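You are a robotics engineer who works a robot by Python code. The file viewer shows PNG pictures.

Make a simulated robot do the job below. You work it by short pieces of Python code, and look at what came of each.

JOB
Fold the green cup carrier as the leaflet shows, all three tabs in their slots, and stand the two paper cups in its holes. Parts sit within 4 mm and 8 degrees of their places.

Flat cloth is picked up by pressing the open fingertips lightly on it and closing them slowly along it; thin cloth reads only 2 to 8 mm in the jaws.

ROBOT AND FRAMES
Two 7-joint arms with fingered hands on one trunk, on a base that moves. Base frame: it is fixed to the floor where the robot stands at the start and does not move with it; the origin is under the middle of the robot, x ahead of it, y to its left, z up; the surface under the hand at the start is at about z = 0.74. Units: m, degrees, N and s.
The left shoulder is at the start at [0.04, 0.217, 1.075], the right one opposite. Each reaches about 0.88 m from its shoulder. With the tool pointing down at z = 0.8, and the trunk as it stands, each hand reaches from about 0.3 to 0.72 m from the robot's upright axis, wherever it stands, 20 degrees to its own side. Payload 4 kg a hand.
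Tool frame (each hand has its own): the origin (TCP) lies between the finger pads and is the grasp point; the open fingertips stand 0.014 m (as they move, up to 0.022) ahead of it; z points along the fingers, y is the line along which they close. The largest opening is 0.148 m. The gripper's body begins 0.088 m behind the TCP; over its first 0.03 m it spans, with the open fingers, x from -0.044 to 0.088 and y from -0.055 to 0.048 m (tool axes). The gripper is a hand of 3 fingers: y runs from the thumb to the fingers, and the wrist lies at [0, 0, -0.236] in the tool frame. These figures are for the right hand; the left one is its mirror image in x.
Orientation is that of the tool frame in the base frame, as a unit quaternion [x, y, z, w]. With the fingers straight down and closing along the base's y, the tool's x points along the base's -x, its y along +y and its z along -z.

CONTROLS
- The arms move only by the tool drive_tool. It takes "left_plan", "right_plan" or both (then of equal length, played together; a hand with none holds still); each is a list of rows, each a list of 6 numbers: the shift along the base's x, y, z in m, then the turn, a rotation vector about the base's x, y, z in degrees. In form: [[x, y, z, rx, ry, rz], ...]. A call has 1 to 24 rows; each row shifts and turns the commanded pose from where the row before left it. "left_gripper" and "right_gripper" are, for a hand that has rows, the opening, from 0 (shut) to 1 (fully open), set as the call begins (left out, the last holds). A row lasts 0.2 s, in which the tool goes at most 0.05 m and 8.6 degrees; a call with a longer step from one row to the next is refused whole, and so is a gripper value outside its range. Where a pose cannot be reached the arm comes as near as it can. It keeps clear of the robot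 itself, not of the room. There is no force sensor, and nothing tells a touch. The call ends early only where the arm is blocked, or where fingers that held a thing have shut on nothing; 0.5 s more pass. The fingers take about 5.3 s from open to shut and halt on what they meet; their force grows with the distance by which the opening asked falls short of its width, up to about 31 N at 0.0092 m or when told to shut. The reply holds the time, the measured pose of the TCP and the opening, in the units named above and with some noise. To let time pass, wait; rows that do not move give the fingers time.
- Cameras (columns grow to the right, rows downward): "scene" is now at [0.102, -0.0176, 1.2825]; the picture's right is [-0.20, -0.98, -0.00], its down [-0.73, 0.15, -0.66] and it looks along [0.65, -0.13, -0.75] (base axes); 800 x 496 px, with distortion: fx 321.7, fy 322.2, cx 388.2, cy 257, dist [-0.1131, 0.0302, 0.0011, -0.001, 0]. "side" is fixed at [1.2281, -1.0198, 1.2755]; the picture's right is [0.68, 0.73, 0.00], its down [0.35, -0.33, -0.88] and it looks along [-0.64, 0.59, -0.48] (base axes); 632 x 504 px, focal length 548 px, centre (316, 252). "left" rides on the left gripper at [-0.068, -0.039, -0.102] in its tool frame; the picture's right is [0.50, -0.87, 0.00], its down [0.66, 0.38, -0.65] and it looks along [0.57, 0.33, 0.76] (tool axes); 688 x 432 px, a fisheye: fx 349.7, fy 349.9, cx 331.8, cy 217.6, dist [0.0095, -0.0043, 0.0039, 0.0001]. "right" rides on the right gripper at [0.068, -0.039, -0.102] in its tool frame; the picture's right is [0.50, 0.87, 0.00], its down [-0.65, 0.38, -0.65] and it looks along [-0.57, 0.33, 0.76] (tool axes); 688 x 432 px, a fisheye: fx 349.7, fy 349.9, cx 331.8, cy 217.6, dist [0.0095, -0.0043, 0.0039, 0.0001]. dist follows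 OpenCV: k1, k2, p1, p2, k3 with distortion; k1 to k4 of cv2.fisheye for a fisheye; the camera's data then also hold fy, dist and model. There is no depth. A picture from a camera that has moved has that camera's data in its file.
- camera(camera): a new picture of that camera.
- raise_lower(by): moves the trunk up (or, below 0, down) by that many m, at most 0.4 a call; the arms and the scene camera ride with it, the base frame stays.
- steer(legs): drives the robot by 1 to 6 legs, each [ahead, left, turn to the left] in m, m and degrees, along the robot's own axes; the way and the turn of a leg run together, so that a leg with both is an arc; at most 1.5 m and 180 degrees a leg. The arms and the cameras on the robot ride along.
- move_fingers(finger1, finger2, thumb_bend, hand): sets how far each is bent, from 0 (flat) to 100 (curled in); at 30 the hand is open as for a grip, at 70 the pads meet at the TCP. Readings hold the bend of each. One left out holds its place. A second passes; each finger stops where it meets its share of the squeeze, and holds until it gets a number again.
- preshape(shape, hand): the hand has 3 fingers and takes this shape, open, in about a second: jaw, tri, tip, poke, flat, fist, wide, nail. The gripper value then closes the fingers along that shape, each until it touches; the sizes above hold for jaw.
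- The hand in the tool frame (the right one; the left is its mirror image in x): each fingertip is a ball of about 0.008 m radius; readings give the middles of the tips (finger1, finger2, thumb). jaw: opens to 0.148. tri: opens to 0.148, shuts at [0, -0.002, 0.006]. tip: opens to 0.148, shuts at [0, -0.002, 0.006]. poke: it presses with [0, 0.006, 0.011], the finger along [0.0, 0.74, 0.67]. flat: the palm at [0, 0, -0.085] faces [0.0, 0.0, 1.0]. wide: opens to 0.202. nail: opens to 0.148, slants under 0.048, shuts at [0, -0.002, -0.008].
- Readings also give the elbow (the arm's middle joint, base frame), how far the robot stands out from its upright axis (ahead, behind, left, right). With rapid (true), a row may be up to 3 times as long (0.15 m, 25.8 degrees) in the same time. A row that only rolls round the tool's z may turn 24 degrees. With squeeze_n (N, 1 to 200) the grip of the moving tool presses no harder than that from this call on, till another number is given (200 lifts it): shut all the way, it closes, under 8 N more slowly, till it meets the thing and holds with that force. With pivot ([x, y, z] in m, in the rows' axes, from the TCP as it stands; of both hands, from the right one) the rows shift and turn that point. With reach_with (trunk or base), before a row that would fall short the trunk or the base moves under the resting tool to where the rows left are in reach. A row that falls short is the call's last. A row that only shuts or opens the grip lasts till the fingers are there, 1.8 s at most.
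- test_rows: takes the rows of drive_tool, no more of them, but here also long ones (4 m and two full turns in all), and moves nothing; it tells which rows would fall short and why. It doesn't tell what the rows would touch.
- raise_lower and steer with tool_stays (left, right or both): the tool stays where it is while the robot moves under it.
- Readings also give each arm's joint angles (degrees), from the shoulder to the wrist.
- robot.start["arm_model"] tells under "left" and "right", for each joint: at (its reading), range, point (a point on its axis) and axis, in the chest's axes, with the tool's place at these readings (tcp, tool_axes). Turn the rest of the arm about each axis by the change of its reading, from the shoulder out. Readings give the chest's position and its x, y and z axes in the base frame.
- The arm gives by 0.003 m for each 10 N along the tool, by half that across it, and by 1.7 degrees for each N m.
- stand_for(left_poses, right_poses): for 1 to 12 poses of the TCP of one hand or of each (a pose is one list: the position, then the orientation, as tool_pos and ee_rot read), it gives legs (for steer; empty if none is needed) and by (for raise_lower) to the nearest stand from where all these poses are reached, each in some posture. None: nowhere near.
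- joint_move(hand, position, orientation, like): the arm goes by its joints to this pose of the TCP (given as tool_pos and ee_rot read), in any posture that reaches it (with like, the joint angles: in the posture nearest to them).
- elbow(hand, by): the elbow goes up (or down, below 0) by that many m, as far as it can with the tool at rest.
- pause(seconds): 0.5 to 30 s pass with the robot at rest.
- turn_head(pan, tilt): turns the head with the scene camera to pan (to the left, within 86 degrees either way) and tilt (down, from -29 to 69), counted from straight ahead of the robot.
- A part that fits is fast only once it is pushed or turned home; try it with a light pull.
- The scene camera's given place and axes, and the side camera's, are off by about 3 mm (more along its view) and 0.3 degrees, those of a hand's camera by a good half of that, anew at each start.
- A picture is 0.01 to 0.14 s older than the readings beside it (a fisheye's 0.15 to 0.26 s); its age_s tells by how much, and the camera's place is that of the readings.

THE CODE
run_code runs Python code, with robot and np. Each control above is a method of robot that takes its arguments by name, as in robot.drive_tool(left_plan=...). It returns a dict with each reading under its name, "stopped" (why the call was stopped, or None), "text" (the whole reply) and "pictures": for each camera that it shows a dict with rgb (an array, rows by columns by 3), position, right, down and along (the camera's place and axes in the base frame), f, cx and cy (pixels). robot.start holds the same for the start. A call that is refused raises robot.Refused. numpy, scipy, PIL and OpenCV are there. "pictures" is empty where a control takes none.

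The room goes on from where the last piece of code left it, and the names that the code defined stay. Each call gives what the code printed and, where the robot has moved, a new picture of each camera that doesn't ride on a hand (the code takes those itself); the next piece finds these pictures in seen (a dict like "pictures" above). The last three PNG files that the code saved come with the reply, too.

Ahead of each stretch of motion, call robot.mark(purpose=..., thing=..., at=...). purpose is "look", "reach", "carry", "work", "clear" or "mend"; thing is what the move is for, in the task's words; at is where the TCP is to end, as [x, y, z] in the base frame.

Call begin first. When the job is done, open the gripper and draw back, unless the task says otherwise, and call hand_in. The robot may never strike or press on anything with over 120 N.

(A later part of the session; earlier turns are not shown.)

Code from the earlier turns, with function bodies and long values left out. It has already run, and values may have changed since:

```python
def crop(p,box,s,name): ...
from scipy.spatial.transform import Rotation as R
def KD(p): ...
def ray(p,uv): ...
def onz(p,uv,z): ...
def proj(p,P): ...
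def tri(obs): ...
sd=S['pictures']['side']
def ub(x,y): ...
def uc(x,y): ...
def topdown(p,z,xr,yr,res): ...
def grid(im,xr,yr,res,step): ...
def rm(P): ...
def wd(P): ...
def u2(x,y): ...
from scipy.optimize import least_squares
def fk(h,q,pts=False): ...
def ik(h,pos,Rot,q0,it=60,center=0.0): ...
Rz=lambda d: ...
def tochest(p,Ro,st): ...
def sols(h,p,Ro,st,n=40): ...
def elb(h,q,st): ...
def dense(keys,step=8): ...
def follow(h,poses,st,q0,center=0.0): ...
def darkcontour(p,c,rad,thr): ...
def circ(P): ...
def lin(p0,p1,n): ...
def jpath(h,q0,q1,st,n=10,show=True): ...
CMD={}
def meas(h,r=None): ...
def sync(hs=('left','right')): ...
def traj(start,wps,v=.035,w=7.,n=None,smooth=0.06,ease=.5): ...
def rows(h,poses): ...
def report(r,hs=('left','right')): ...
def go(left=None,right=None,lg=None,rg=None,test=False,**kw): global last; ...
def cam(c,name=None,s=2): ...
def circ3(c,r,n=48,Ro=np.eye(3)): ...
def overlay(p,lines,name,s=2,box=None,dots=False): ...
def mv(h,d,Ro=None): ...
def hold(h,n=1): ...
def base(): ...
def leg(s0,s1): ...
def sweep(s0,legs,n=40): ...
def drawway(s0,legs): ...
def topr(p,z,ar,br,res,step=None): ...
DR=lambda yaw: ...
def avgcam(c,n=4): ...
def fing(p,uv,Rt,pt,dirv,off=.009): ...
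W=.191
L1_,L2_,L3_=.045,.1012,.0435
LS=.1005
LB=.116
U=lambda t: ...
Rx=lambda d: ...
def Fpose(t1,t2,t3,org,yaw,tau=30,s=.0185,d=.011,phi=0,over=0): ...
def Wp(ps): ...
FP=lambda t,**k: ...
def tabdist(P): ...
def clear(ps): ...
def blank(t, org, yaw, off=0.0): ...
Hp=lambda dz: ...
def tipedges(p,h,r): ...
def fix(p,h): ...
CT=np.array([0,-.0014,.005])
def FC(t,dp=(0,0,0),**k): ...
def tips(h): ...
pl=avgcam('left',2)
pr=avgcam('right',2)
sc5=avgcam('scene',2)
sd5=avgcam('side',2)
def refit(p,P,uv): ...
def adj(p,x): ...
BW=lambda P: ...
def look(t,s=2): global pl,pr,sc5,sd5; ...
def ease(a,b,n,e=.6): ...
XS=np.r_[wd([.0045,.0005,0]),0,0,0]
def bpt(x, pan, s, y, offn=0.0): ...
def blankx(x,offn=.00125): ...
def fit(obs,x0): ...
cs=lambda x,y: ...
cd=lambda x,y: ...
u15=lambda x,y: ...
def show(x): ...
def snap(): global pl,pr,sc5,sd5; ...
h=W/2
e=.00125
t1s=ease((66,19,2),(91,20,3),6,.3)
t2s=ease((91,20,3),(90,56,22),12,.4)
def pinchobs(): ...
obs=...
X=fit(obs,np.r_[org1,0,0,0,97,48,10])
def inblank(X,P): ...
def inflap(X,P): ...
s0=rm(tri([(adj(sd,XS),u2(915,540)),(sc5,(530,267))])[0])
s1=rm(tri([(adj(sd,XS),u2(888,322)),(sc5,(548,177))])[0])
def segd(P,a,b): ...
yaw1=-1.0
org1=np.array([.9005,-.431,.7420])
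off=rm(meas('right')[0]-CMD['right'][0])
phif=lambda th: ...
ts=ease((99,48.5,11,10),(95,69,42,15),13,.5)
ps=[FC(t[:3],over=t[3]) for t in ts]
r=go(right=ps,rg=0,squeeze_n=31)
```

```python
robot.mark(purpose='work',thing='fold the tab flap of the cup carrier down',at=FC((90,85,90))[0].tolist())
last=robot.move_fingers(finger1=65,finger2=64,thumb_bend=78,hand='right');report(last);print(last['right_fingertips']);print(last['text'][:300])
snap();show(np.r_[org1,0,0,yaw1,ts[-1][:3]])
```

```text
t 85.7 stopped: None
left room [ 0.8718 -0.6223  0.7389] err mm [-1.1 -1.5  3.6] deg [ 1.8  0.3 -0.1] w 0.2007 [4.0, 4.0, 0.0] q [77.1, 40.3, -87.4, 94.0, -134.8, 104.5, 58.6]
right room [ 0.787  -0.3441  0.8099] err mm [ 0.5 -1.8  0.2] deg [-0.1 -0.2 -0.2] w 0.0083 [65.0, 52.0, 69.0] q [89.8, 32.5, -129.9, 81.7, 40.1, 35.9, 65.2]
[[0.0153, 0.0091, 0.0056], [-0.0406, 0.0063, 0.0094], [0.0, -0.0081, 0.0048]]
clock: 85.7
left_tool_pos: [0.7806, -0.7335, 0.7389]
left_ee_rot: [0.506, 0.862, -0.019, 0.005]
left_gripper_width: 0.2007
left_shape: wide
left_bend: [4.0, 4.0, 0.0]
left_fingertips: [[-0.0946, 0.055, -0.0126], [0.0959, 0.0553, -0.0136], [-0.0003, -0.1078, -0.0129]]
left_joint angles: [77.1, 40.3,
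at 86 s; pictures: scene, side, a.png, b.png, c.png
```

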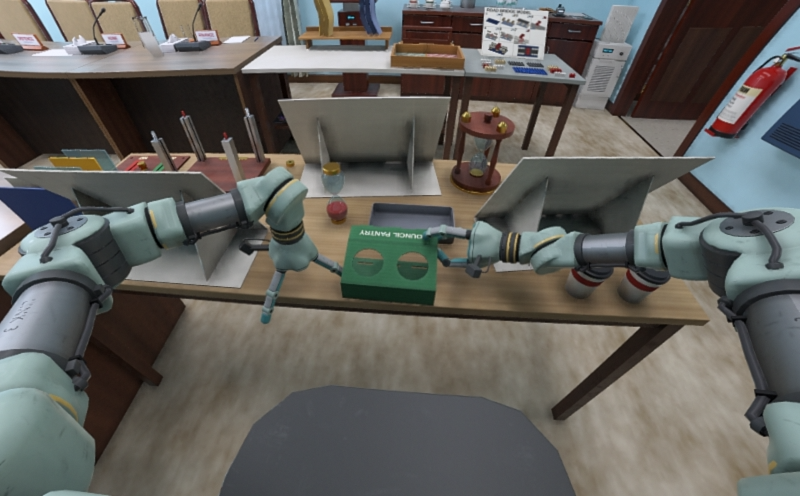

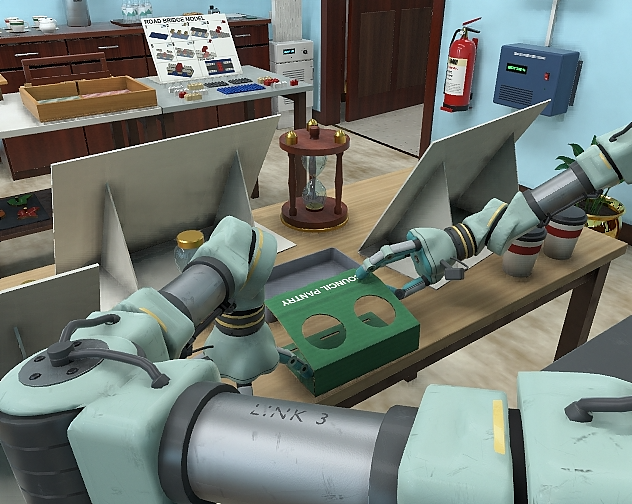

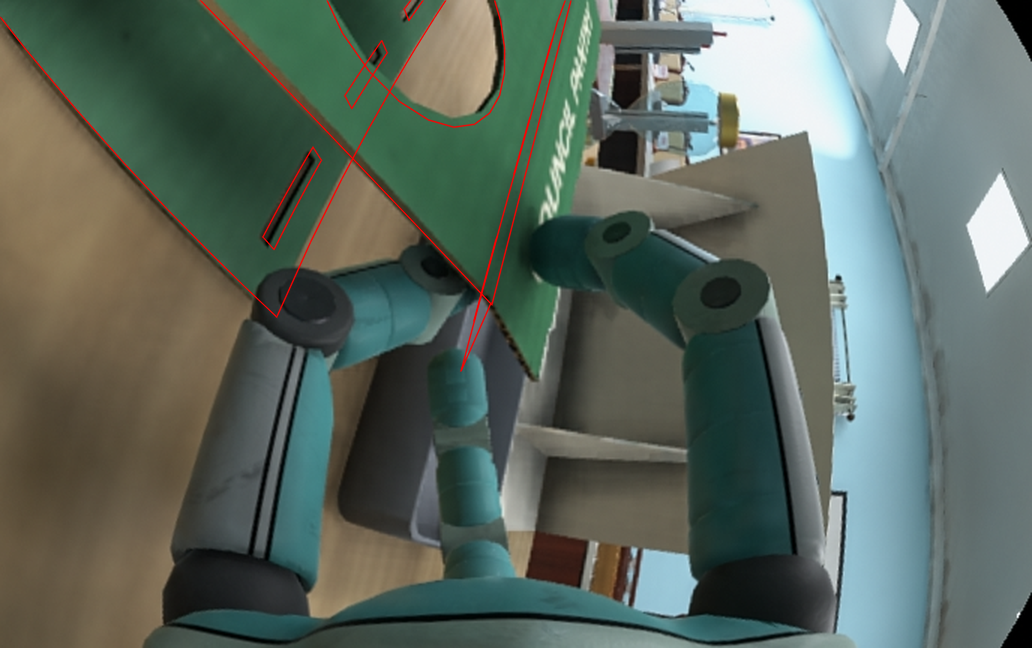

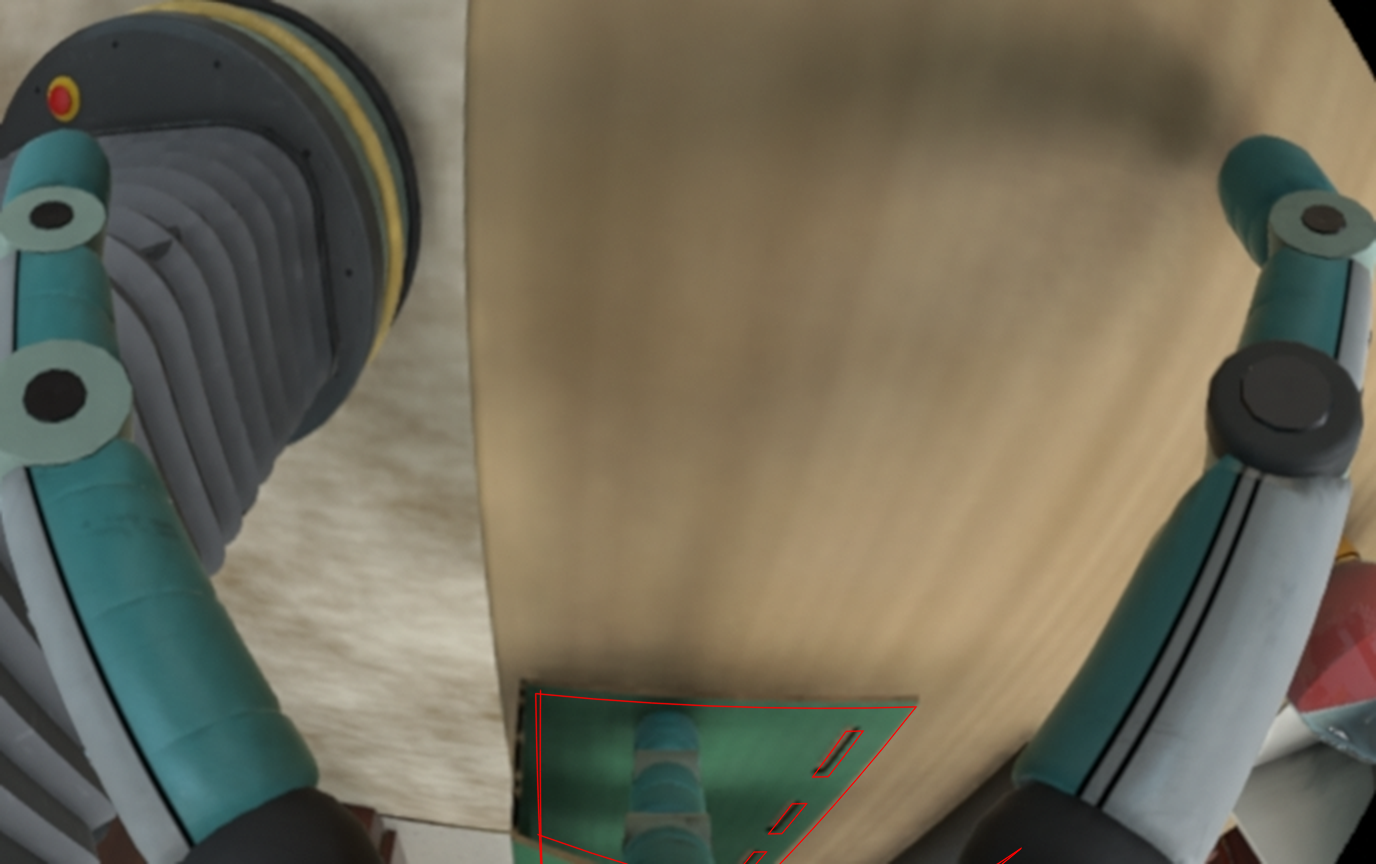

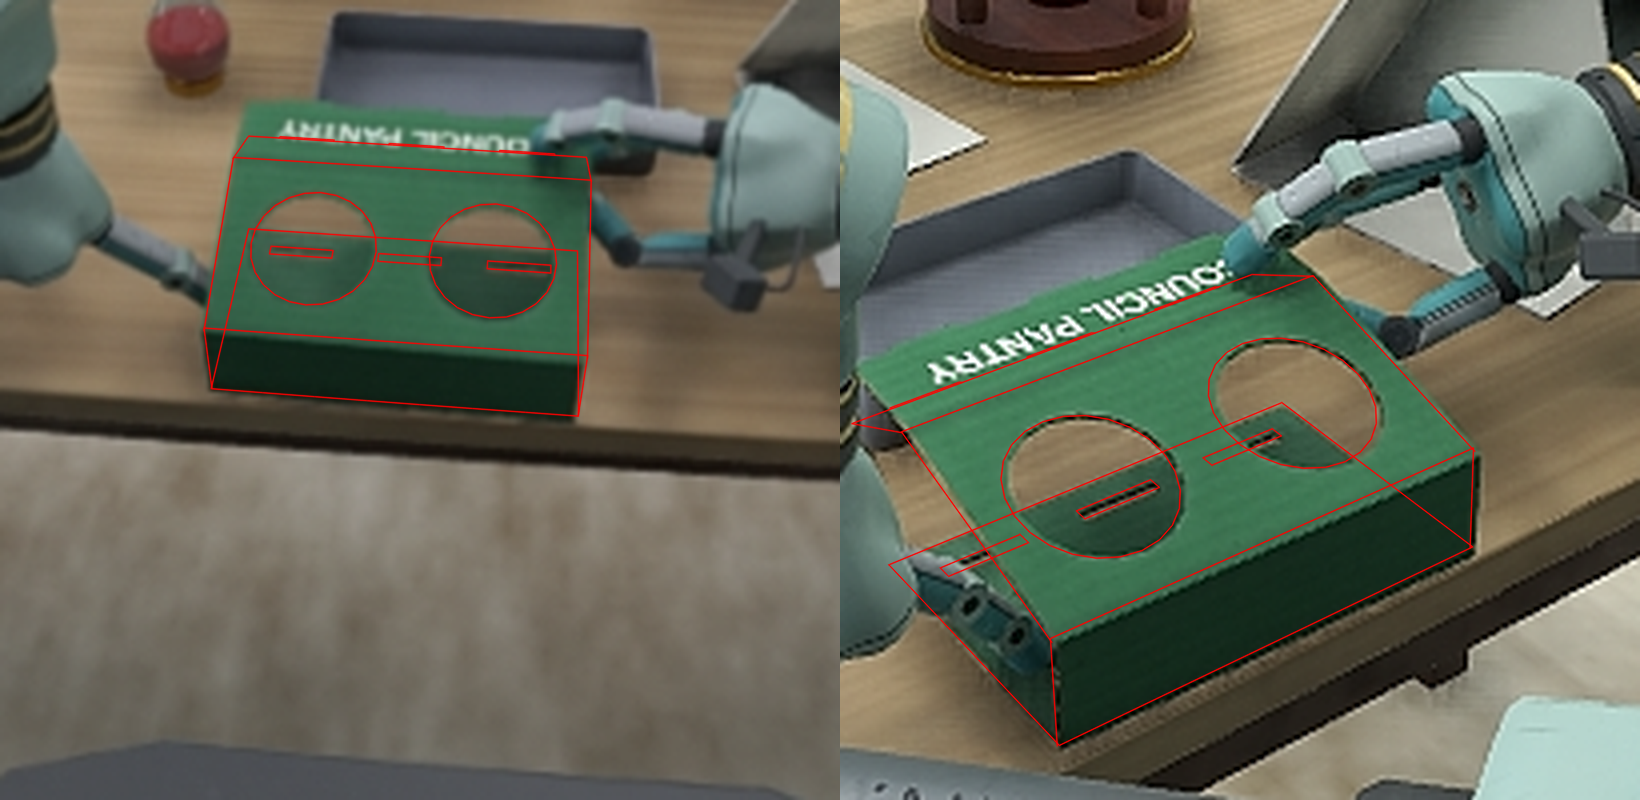

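```python
from functools import lru_cache
@lru_cache(None)
def chain(rho):
    def P(x):
        a=np.array([x[0],x[0]-x[1],x[0]-1.6*x[1]]);return np.cumsum(np.vstack([[.038,-.087],np.stack([np.sin(a),np.cos(a)],1)*np.array([[.048],[.0326],[.0225]])]),0)
    return P(least_squares(lambda x:P(x)[-1]-[rho,.006],[.2,.6]).x)
DIRS=np.array([[.866,.5],[-.866,.5],[0,-1]])
def fpts(i,rho):
    c=chain(round(rho,4));c=np.vstack([np.linspace(a,b,12) for a,b in zip(c[:-1],c[1:])]);return np.c_[c[:,:1]*DIRS[i],c[:,1]]
def paneld(P,o,u,Ln):
    d=P-o;s=np.clip(d@u,0,Ln);y=np.clip(d[:,1],-W/2,W/2);return np.linalg.norm(d-s[:,None]*u-y[:,None]*[0,1,0],axis=1)
def handR(th,tau,phi,roll):
    z=np.array([0,-1,0])*np.cos(np.radians(tau))+U(th)*np.sin(np.radians(tau));y=-U(th+90)
    return np.stack([np.cross(y,z),y,z],1)@Rx(-phi)@Rz(roll)
# flap frame: crease at 0, flap along +x, inner side +z ; thumb tip put at (s, depth d, 0.008)
for tau,phi,roll,s,d,rt,r2 in [(10,0,22,.017,.015,.010,.019),(10,8,22,.017,.015,.010,.019),(5,8,22,.017,.013,.010,.019),(10,8,12,.017,.015,.008,.020),(10,8,0,.017,.015,.002,.022),(10,0,0,.017,.015,.002,.022),(15,0,0,.017,.016,.002,.022),(10,0,-15,.017,.015,-.006,.026),(20,0,-15,.017,.016,-.006,.026)]:
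    Ro=handR(0,tau,phi,roll);o=np.array([s,W/2-d,.008])-Ro@fpts(2,rt)[-1]
    T=o+fpts(2,rt)@Ro.T;F2=o+fpts(1,r2)@Ro.T
    print((tau,phi,roll,s,d,rt,r2),'f2 s,depth,n',np.array([F2[-1,0],W/2-F2[-1,1],F2[-1,2]]),'thumb-top gap at 90,105,115',[round(1000*(paneld(T,np.zeros(3),-U(-t3),L2_).min()-.009),1) for t3 in (90,105,115)])
obs=[(sd5,(0,0,h,-e),cd(1478,551)),(sd5,(0,0,-h,-e),cd(1062,748)),(sd5,(1,L1_,h,-e),cd(1480,452)),(sd5,(1,L1_,-h,-e),cd(1057,641)),(sd5,(0,-LS,0,e),cd(1118,501)),(sd5,(0,-LB,h,e),cd(1281,405)),
(sd5,(3,L3_,-h,-e),cd(856,366)),(sd5,(2,L2_/2,-.0462,-e),cd(1095,484)),(sd5,(2,L2_/2,.0462,-e),cd(1297,403)),(sc5,(3,L3_,-h,-e),cs(244,101)),
(pl,(0,-LB,-h,e),u2(918,701)),(pl,(0,0,-h,0),u2(526,688)),(pl,(1,L1_,-h,0),u2(515,832)),(pl,(0,-LS,-.0623,e),u2(838,750)),
(pr,(3,L3_,h,0),u15(536,380)),(pr,(3,0,h,0),u15(493,305)),(pr,(0,-LS,.0623,e),u15(290,196))]
X=fit(obs,np.r_[org1,0,0,-1,92,73,2]);show(X)
for P in tips('right'):print(inflap(X,P))
```

```text
(10, 0, 22, 0.017, 0.015, 0.01, 0.019) f2 s,depth,n [ 0.0392  0.0111 -0.0039] thumb-top gap at 90,105,115 [np.float64(-1.2), np.float64(-6.8), np.float64(-8.4)]
(10, 8, 22, 0.017, 0.015, 0.01, 0.019) f2 s,depth,n [ 0.0389  0.0094 -0.0038] thumb-top gap at 90,105,115 [np.float64(-1.7), np.float64(-8.2), np.float64(-8.9)]
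(5, 8, 22, 0.017, 0.013, 0.01, 0.019) f2 s,depth,n [ 0.0393  0.0094 -0.0038] thumb-top gap at 90,105,115 [np.float64(0.5), np.float64(-5.9), np.float64(-8.7)]
(10, 8, 12, 0.017, 0.015, 0.008, 0.02) f2 s,depth,n [ 0.037   0.0095 -0.0059] thumb-top gap at 90,105,115 [np.float64(1.3), np.float64(-5.7), np.float64(-8.5)]
(10, 8, 0, 0.017, 0.015, 0.002, 0.022) f2 s,depth,n [ 0.0354  0.0099 -0.0049] thumb-top gap at 90,105,115 [np.float64(5.2), np.float64(-2.2), np.float64(-7.0)]
(10, 0, 0, 0.017, 0.015, 0.002, 0.022) f2 s,depth,n [ 0.0358  0.0117 -0.005 ] thumb-top gap at 90,105,115 [np.float64(5.2), np.float64(-1.2), np.float64(-5.7)]
(15, 0, 0, 0.017, 0.016, 0.002, 0.022) f2 s,depth,n [ 0.0354  0.0111 -0.005 ] thumb-top gap at 90,105,115 [np.float64(3.3), np.float64(-3.1), np.float64(-7.3)]
(10, 0, -15, 0.017, 0.015, -0.006, 0.026) f2 s,depth,n [ 0.0366  0.0115 -0.0046] thumb-top gap at 90,105,115 [np.float64(7.7), np.float64(2.7), np.float64(-1.1)]
(20, 0, -15, 0.017, 0.016, -0.006, 0.026) f2 s,depth,n [ 0.0357  0.0092 -0.0046] thumb-top gap at 90,105,115 [np.float64(4.5), np.float64(-0.6), np.float64(-4.2)]
fit [ 0.9005 -0.4307  0.7419 -0.0753 -0.7766 -0.7613 91.4194 72.1979 11.969 ] res mm [-2.6  0.1 -0.6  1.   0.7  0.3  0.8  1.5 -0.2  0.3 -0.3  0.2 -4.1  0.7  0.3 -0.2  0.  -1.3  0.6  0.  -1.4  0.3  2.4  0.6  2.7  1.6 -1.1  0.5  0.6
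  0.7 -0.4 -1.1 -0.  -0.1]
base corner z [np.float64(0.742), np.float64(0.7418), np.float64(0.7404), np.float64(0.7402)]
[ 0.0135  0.0221 -0.0095]
[0.0485 0.0016 0.0293]
[0.011  0.0148 0.0122]
at 86 s; pictures: a.png, b.png, c.png
```

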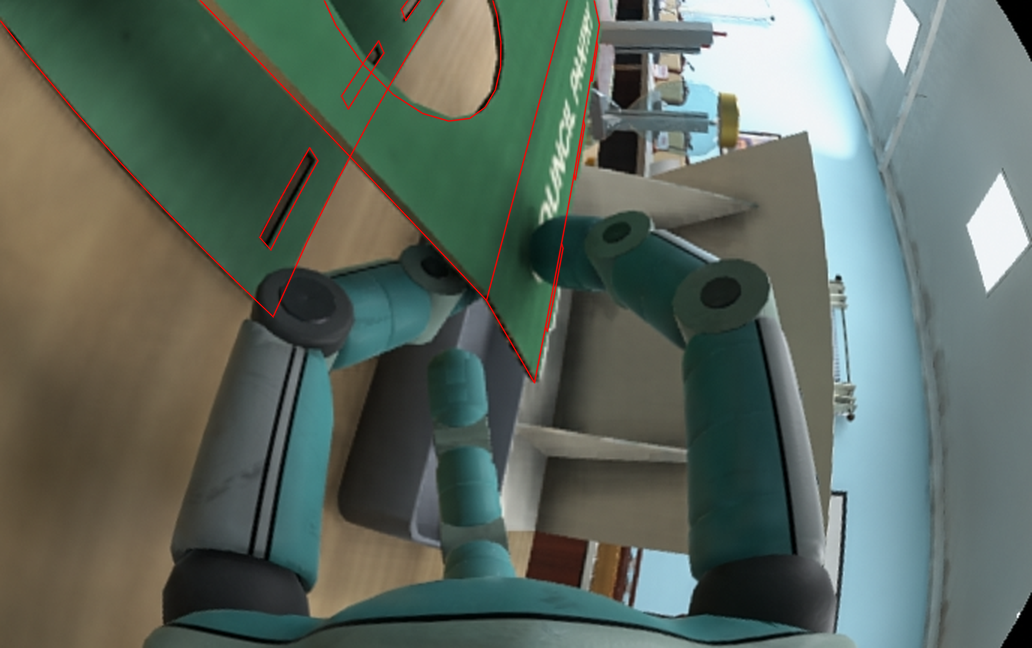

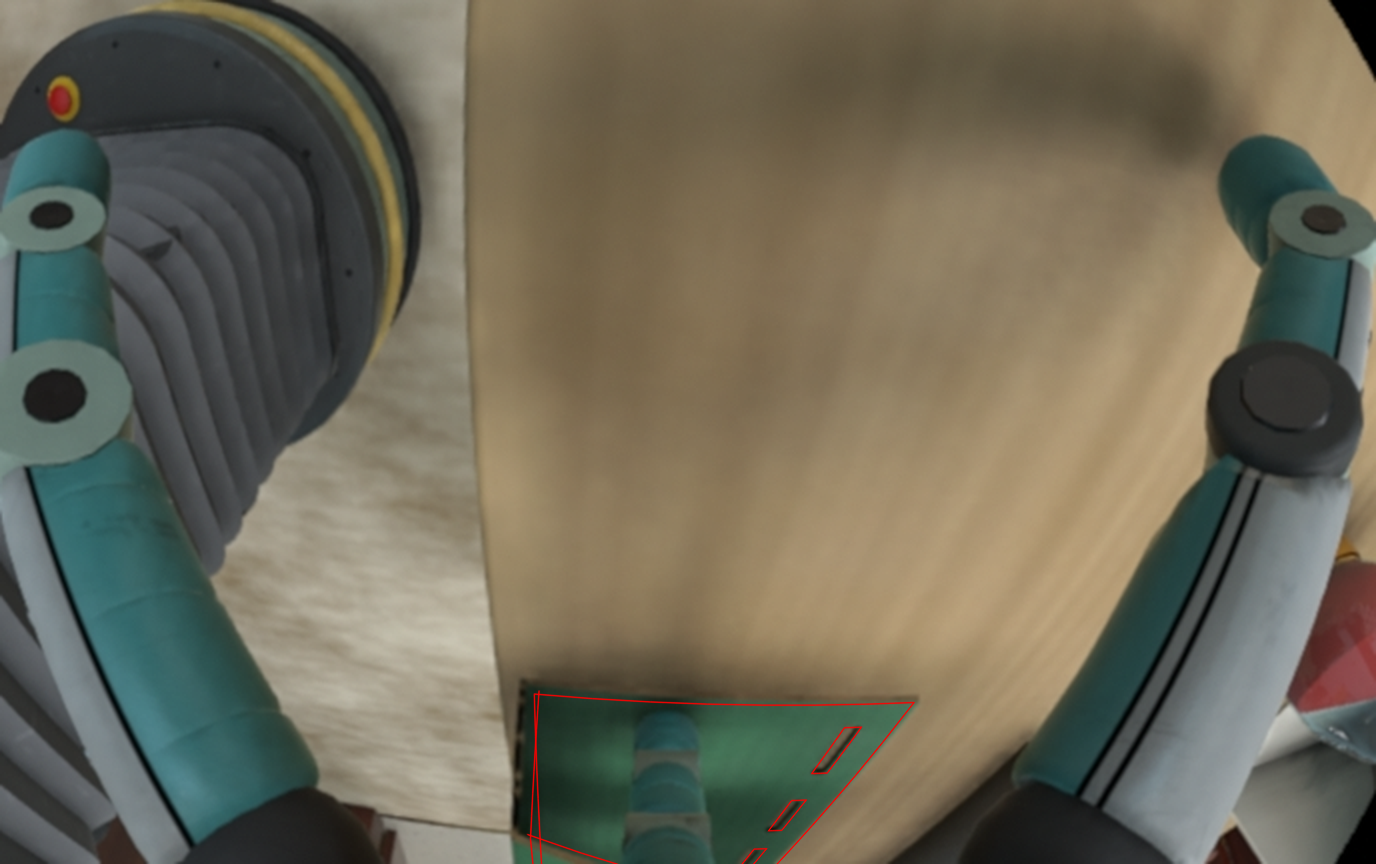

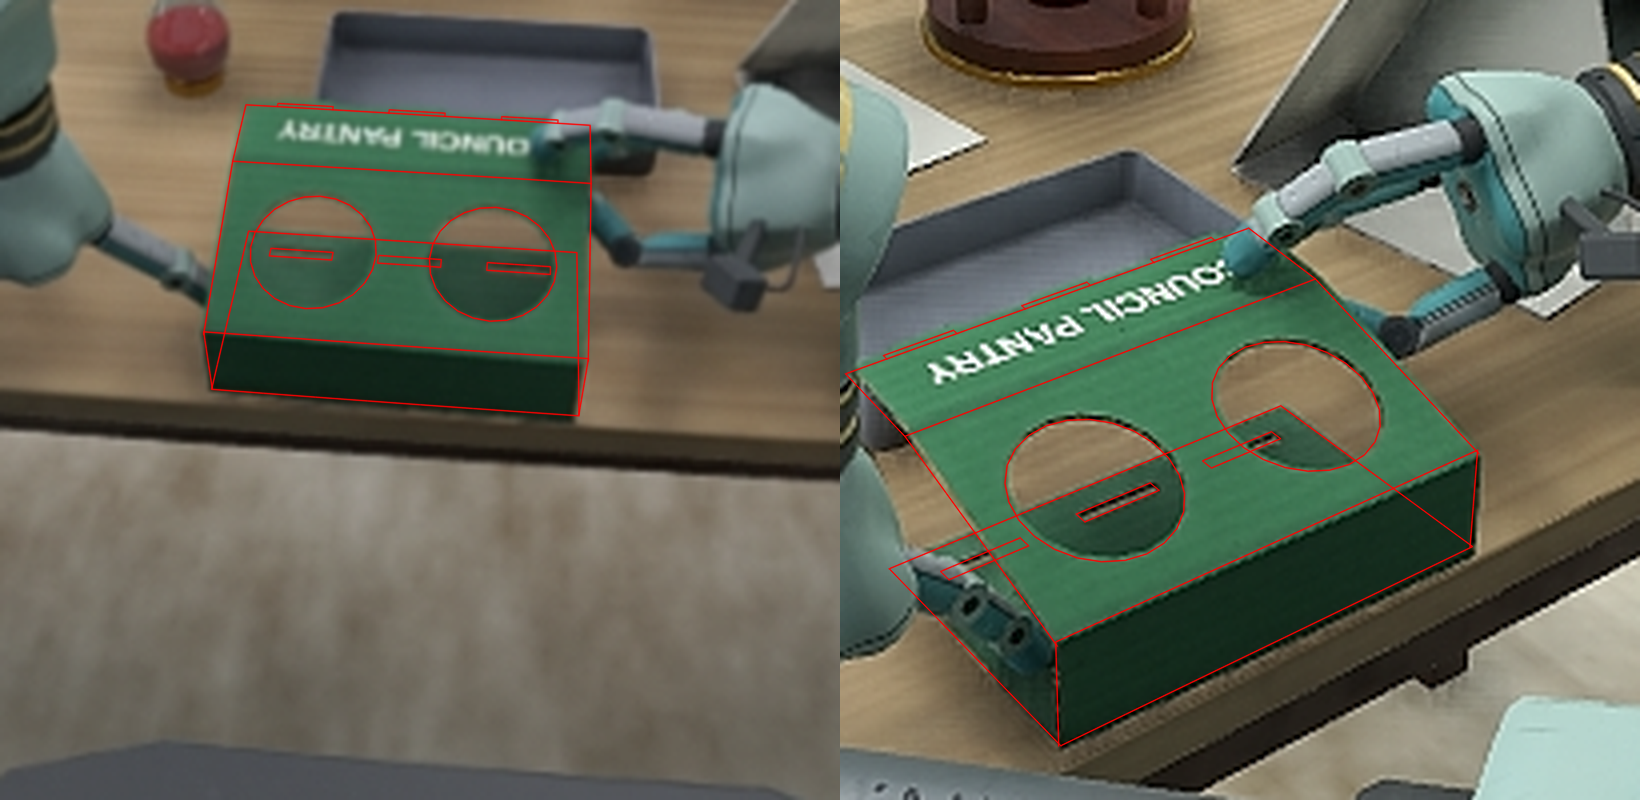

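```python
yaw1=-.8;org1=np.array([.9005,-.4307,.7419])
def GP(t,tau,phi,roll,s=.017,d=.016,c=(0,0.001,.006)):
    th=sum(t);p=L1_*U(t[0])+L2_*U(t[0]+t[1])+s*U(th)+np.array([0,W/2-d,0]);Ro=Rz(yaw1)@handR(th,tau,phi,roll)
    return org1+Rz(yaw1)@p-Ro@np.array(c),Ro
def GC(*a,dp=(0,0,0),**k):
    p,Ro=GP(*a,**k);return Wp((p-off+dp,Ro))
def room_clear(ps):
    wv=ps[0]-.236*ps[1][:,2]
    return {**clear(ps),'strut':round(1000*(segd(wv,s0,s1)-.047)),'cup':round(1000*(np.hypot(max(0,np.linalg.norm(wv[:2]-[.845,-.014])-.039),max(0,wv[2]-.833))-.047))}
off=rm(meas('right')[0]-CMD['right'][0])
tB=(90,68,11)
for a in [(tB,18,-6,0),((90,68,45),18,-2,10),((90,68,103),18,3,10)]:print(room_clear(GP(*a)))
ps=traj(CMD['right'],[GC(tB,18,-6,0)],w=7)
go(right=ps+[GC((90,68,t3),18,np.interp(t3,[11,103],[-6,3]),12) for t3 in (25,45,65,85,105)],test=True)
robot.mark(purpose='mend',thing='finger back onto the tab flap',at=ps[-1][0].tolist())
last=robot.move_fingers(finger1=63,finger2=45,thumb_bend=69,hand='right');print(last['right_fingertips'],last['right_bend'])
assert np.hypot(*last['right_fingertips'][1][:2])>.048
r=go(right=ps,squeeze_n=10);print(r['right_fingertips'])
snap();show(np.r_[org1,0,0,yaw1,tB])
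```

```text
{'wrist': 51, 'palm': 36, 'cam': 16, 'k1': 38, 'k2': 53, 'strut': 72, 'cup': 25}
{'wrist': 67, 'palm': 28, 'cam': 79, 'k1': 39, 'k2': 49, 'strut': 66, 'cup': 25}
{'wrist': 93, 'palm': 54, 'cam': 145, 'k1': 37, 'k2': 42, 'strut': 46, 'cup': 36}
every row is in reach
right fingertips at the last pose, as now bent (base frame): [[0.742, -0.456, 0.822], [0.751, -0.444, 0.768], [0.76, -0.455, 0.809]]
[[0.0115, 0.0072, 0.005], [-0.0467, 0.0265, 0.0058], [0.0008, -0.0089, 0.0058]] [67.0, 45.0, 70.0]
t 89.9 stopped: None
right room [ 0.7927 -0.3405  0.827 ] err mm [ 0.2  1.6 -0.2] deg [-0.   0.1 -0.1] w 0.01 [64.0, 45.0, 70.0] q [73.7, 37.5, -107.2, 78.0, 22.6, 42.4, 19.1]
[[0.0175, 0.0095, 0.005], [-0.0467, 0.0265, 0.0058], [0.0008, -0.0089, 0.0058]]
at 90 s; pictures: scene, side, a.png, b.png, c.png
```

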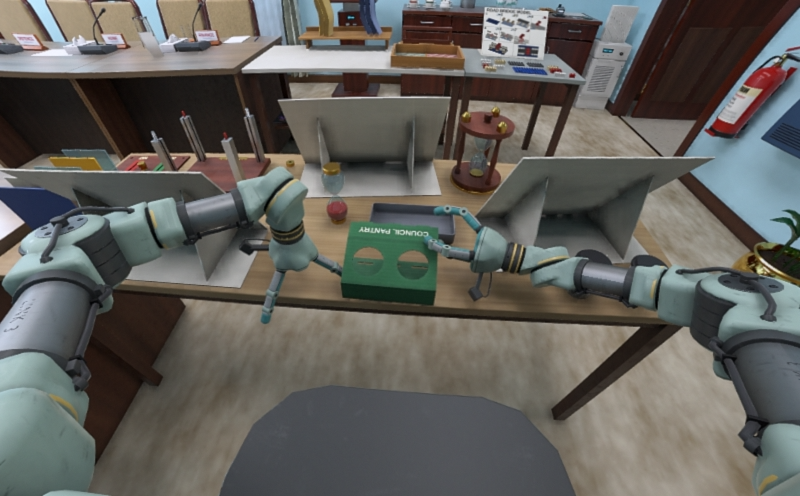

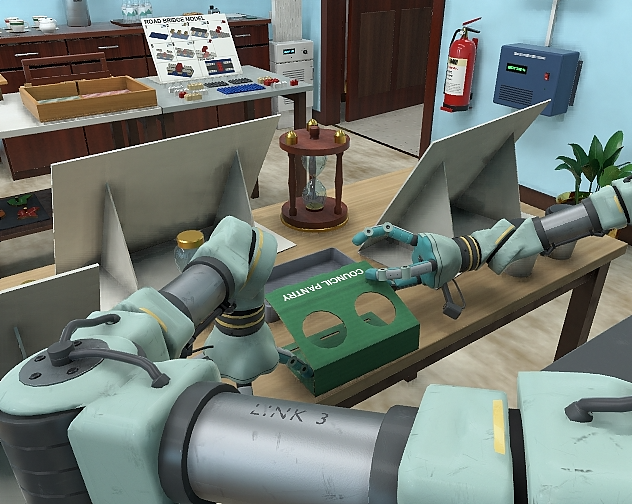

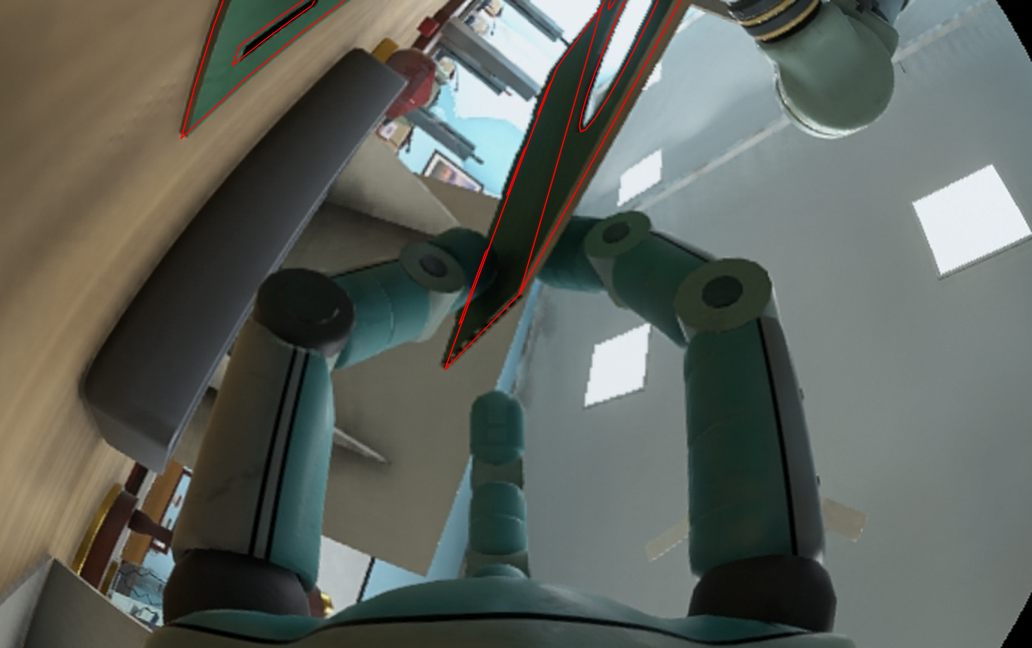

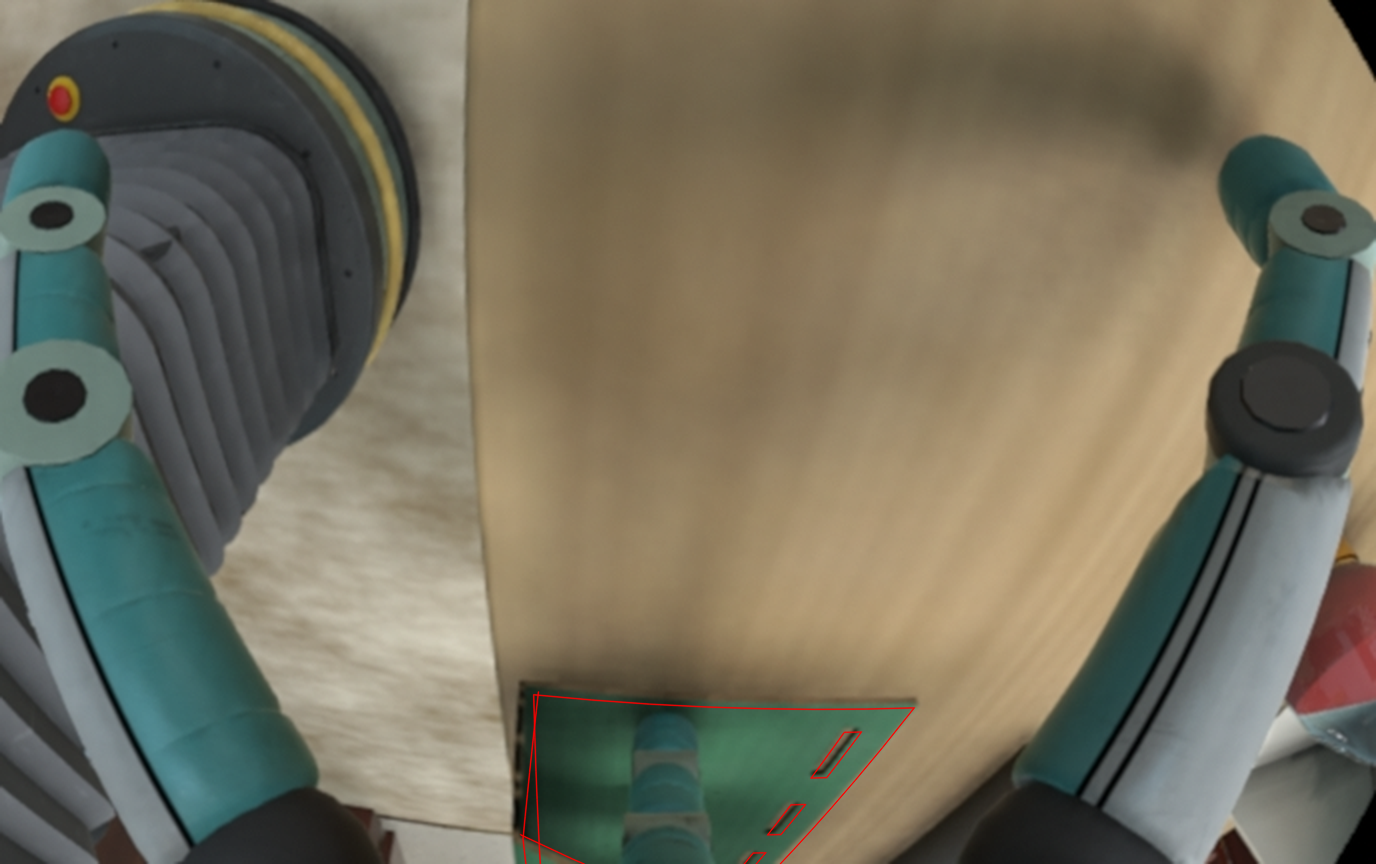

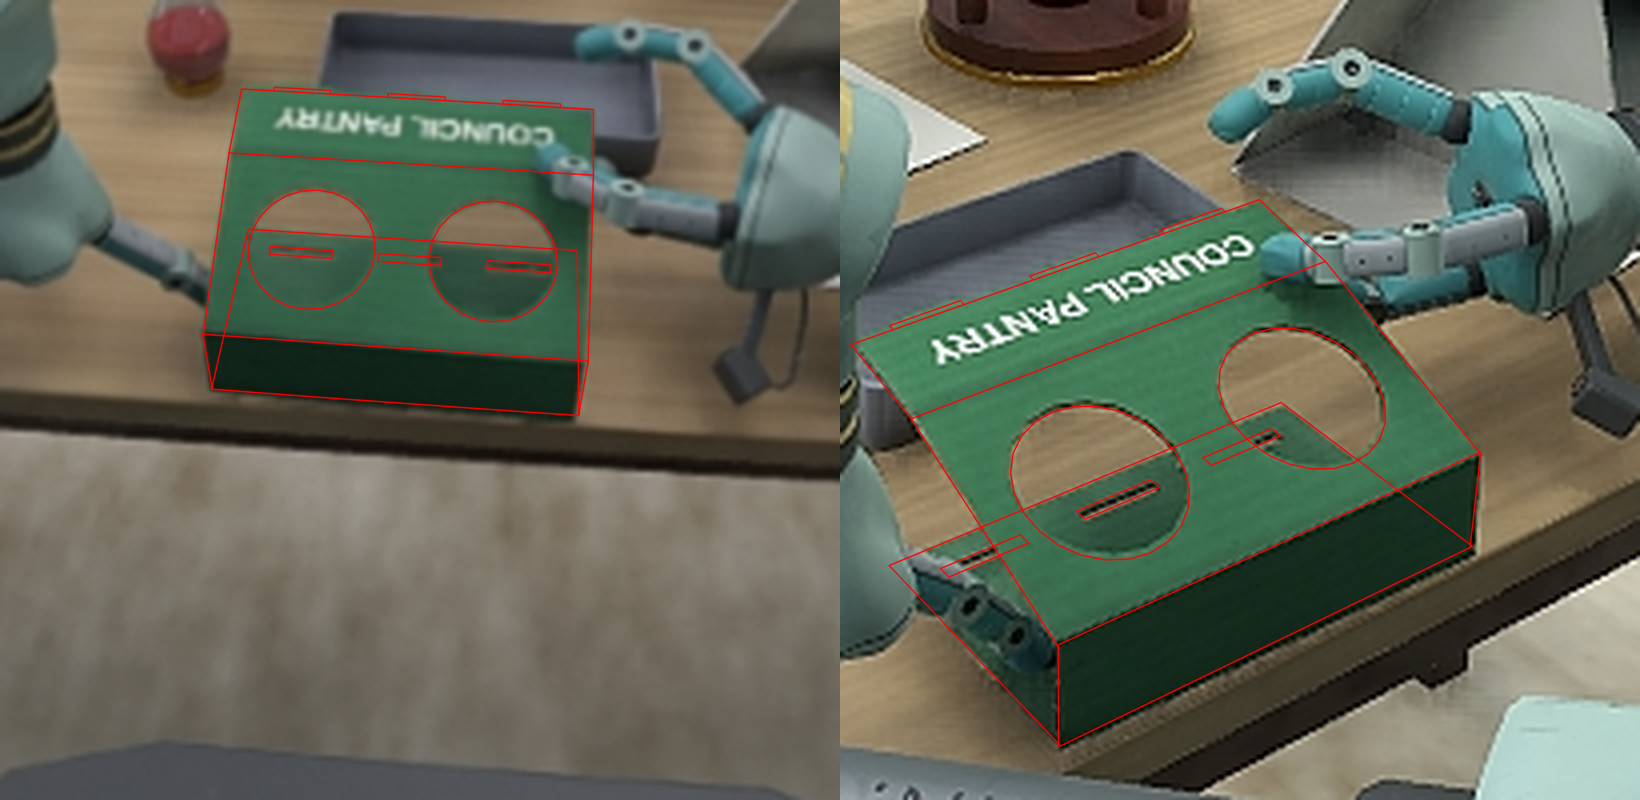

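```python
last=robot.move_fingers(finger2=63,thumb_bend=71,hand='right');print(last['right_fingertips'],last['right_bend'])
X=np.r_[org1,0,0,yaw1,tB]
for P in tips('right'):print(inflap(X,P))
assert abs(np.hypot(*last['right_fingertips'][1][:2])-.021)<.005
off=rm(meas('right')[0]-CMD['right'][0])
robot.mark(purpose='work',thing='fold the tab flap of the cup carrier down',at=GC((90,70,102),18,3,10)[0].tolist())
gs=ease((90,68,11,-6,0),(90,68,20,-5,11),3,.3)+ease((90,68,20,-5,11),(90,70,55,-2,12),8,.4)
r=go(right=[GC(g[:3],18,g[3],g[4],c=(0,-.001*min(1,g[4]/11),.006)) for g in gs]);print(r['right_fingertips'])
X=np.r_[org1,0,0,yaw1,gs[-1][:3]]
snap();show(X)
```

```text
[[0.0192, 0.0102, 0.0062], [-0.0289, 0.0173, 0.0062], [0.0, -0.0067, 0.0063]] [63.0, 56.0, 70.0]
[-0.0009  0.0192 -0.0088]
[ 0.0451  0.0049 -0.0158]
[0.0169 0.0116 0.008 ]
Traceback (most recent call last):
  File "code41", line 5, in <module>
    assert abs(np.hypot(*last['right_fingertips'][1][:2])-.021)<.005
           ^^^^^^^^^^^^^^^^^^^^^^^^^^^^^^^^^^^^^^^^^^^^^^^^^^^^^^^^^
AssertionError
at 91 s; pictures: scene, side
```

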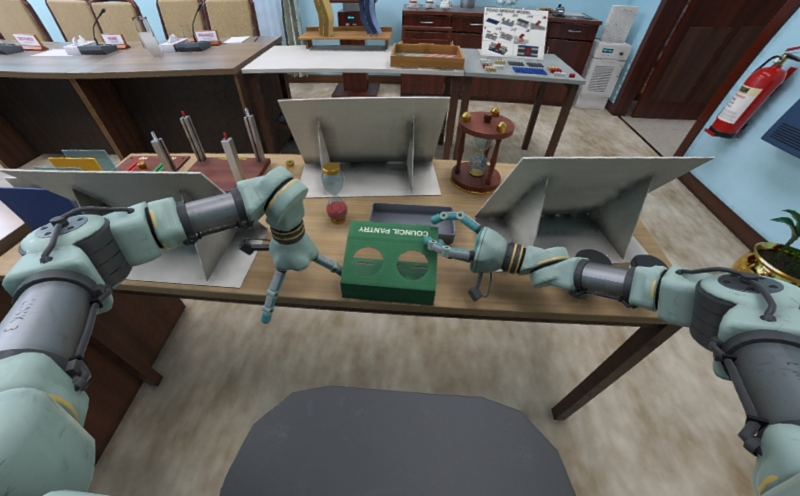

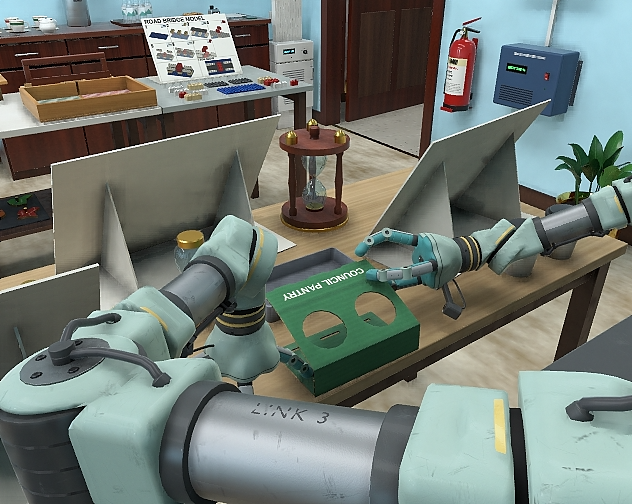

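```python
off=rm(meas('right')[0]-CMD['right'][0])
r=go(right=traj(CMD['right'],[GC(tB,18,-6,0)],n=2));print(r['right_fingertips'])
for P in tips('right'):print(inflap(X,P))
snap();show(X)
```

```text
t 92.4 stopped: None
right room [ 0.793  -0.3458  0.8283] err mm [0.5 0.2 0.8] deg [-0.   0.1 -0.1] w 0.0078 [64.0, 64.0, 71.0] q [73.6, 37.1, -106.9, 78.4, 23.0, 41.5, 19.1]
[[0.0152, 0.011, 0.0058], [-0.0167, 0.0102, 0.0057], [0.0001, -0.0061, 0.0051]]
[ 0.003   0.0234 -0.0109]
[ 0.0332  0.0133 -0.0102]
[0.0166 0.0163 0.006 ]
at 92 s; pictures: scene, side, a.png, b.png, c.png
```

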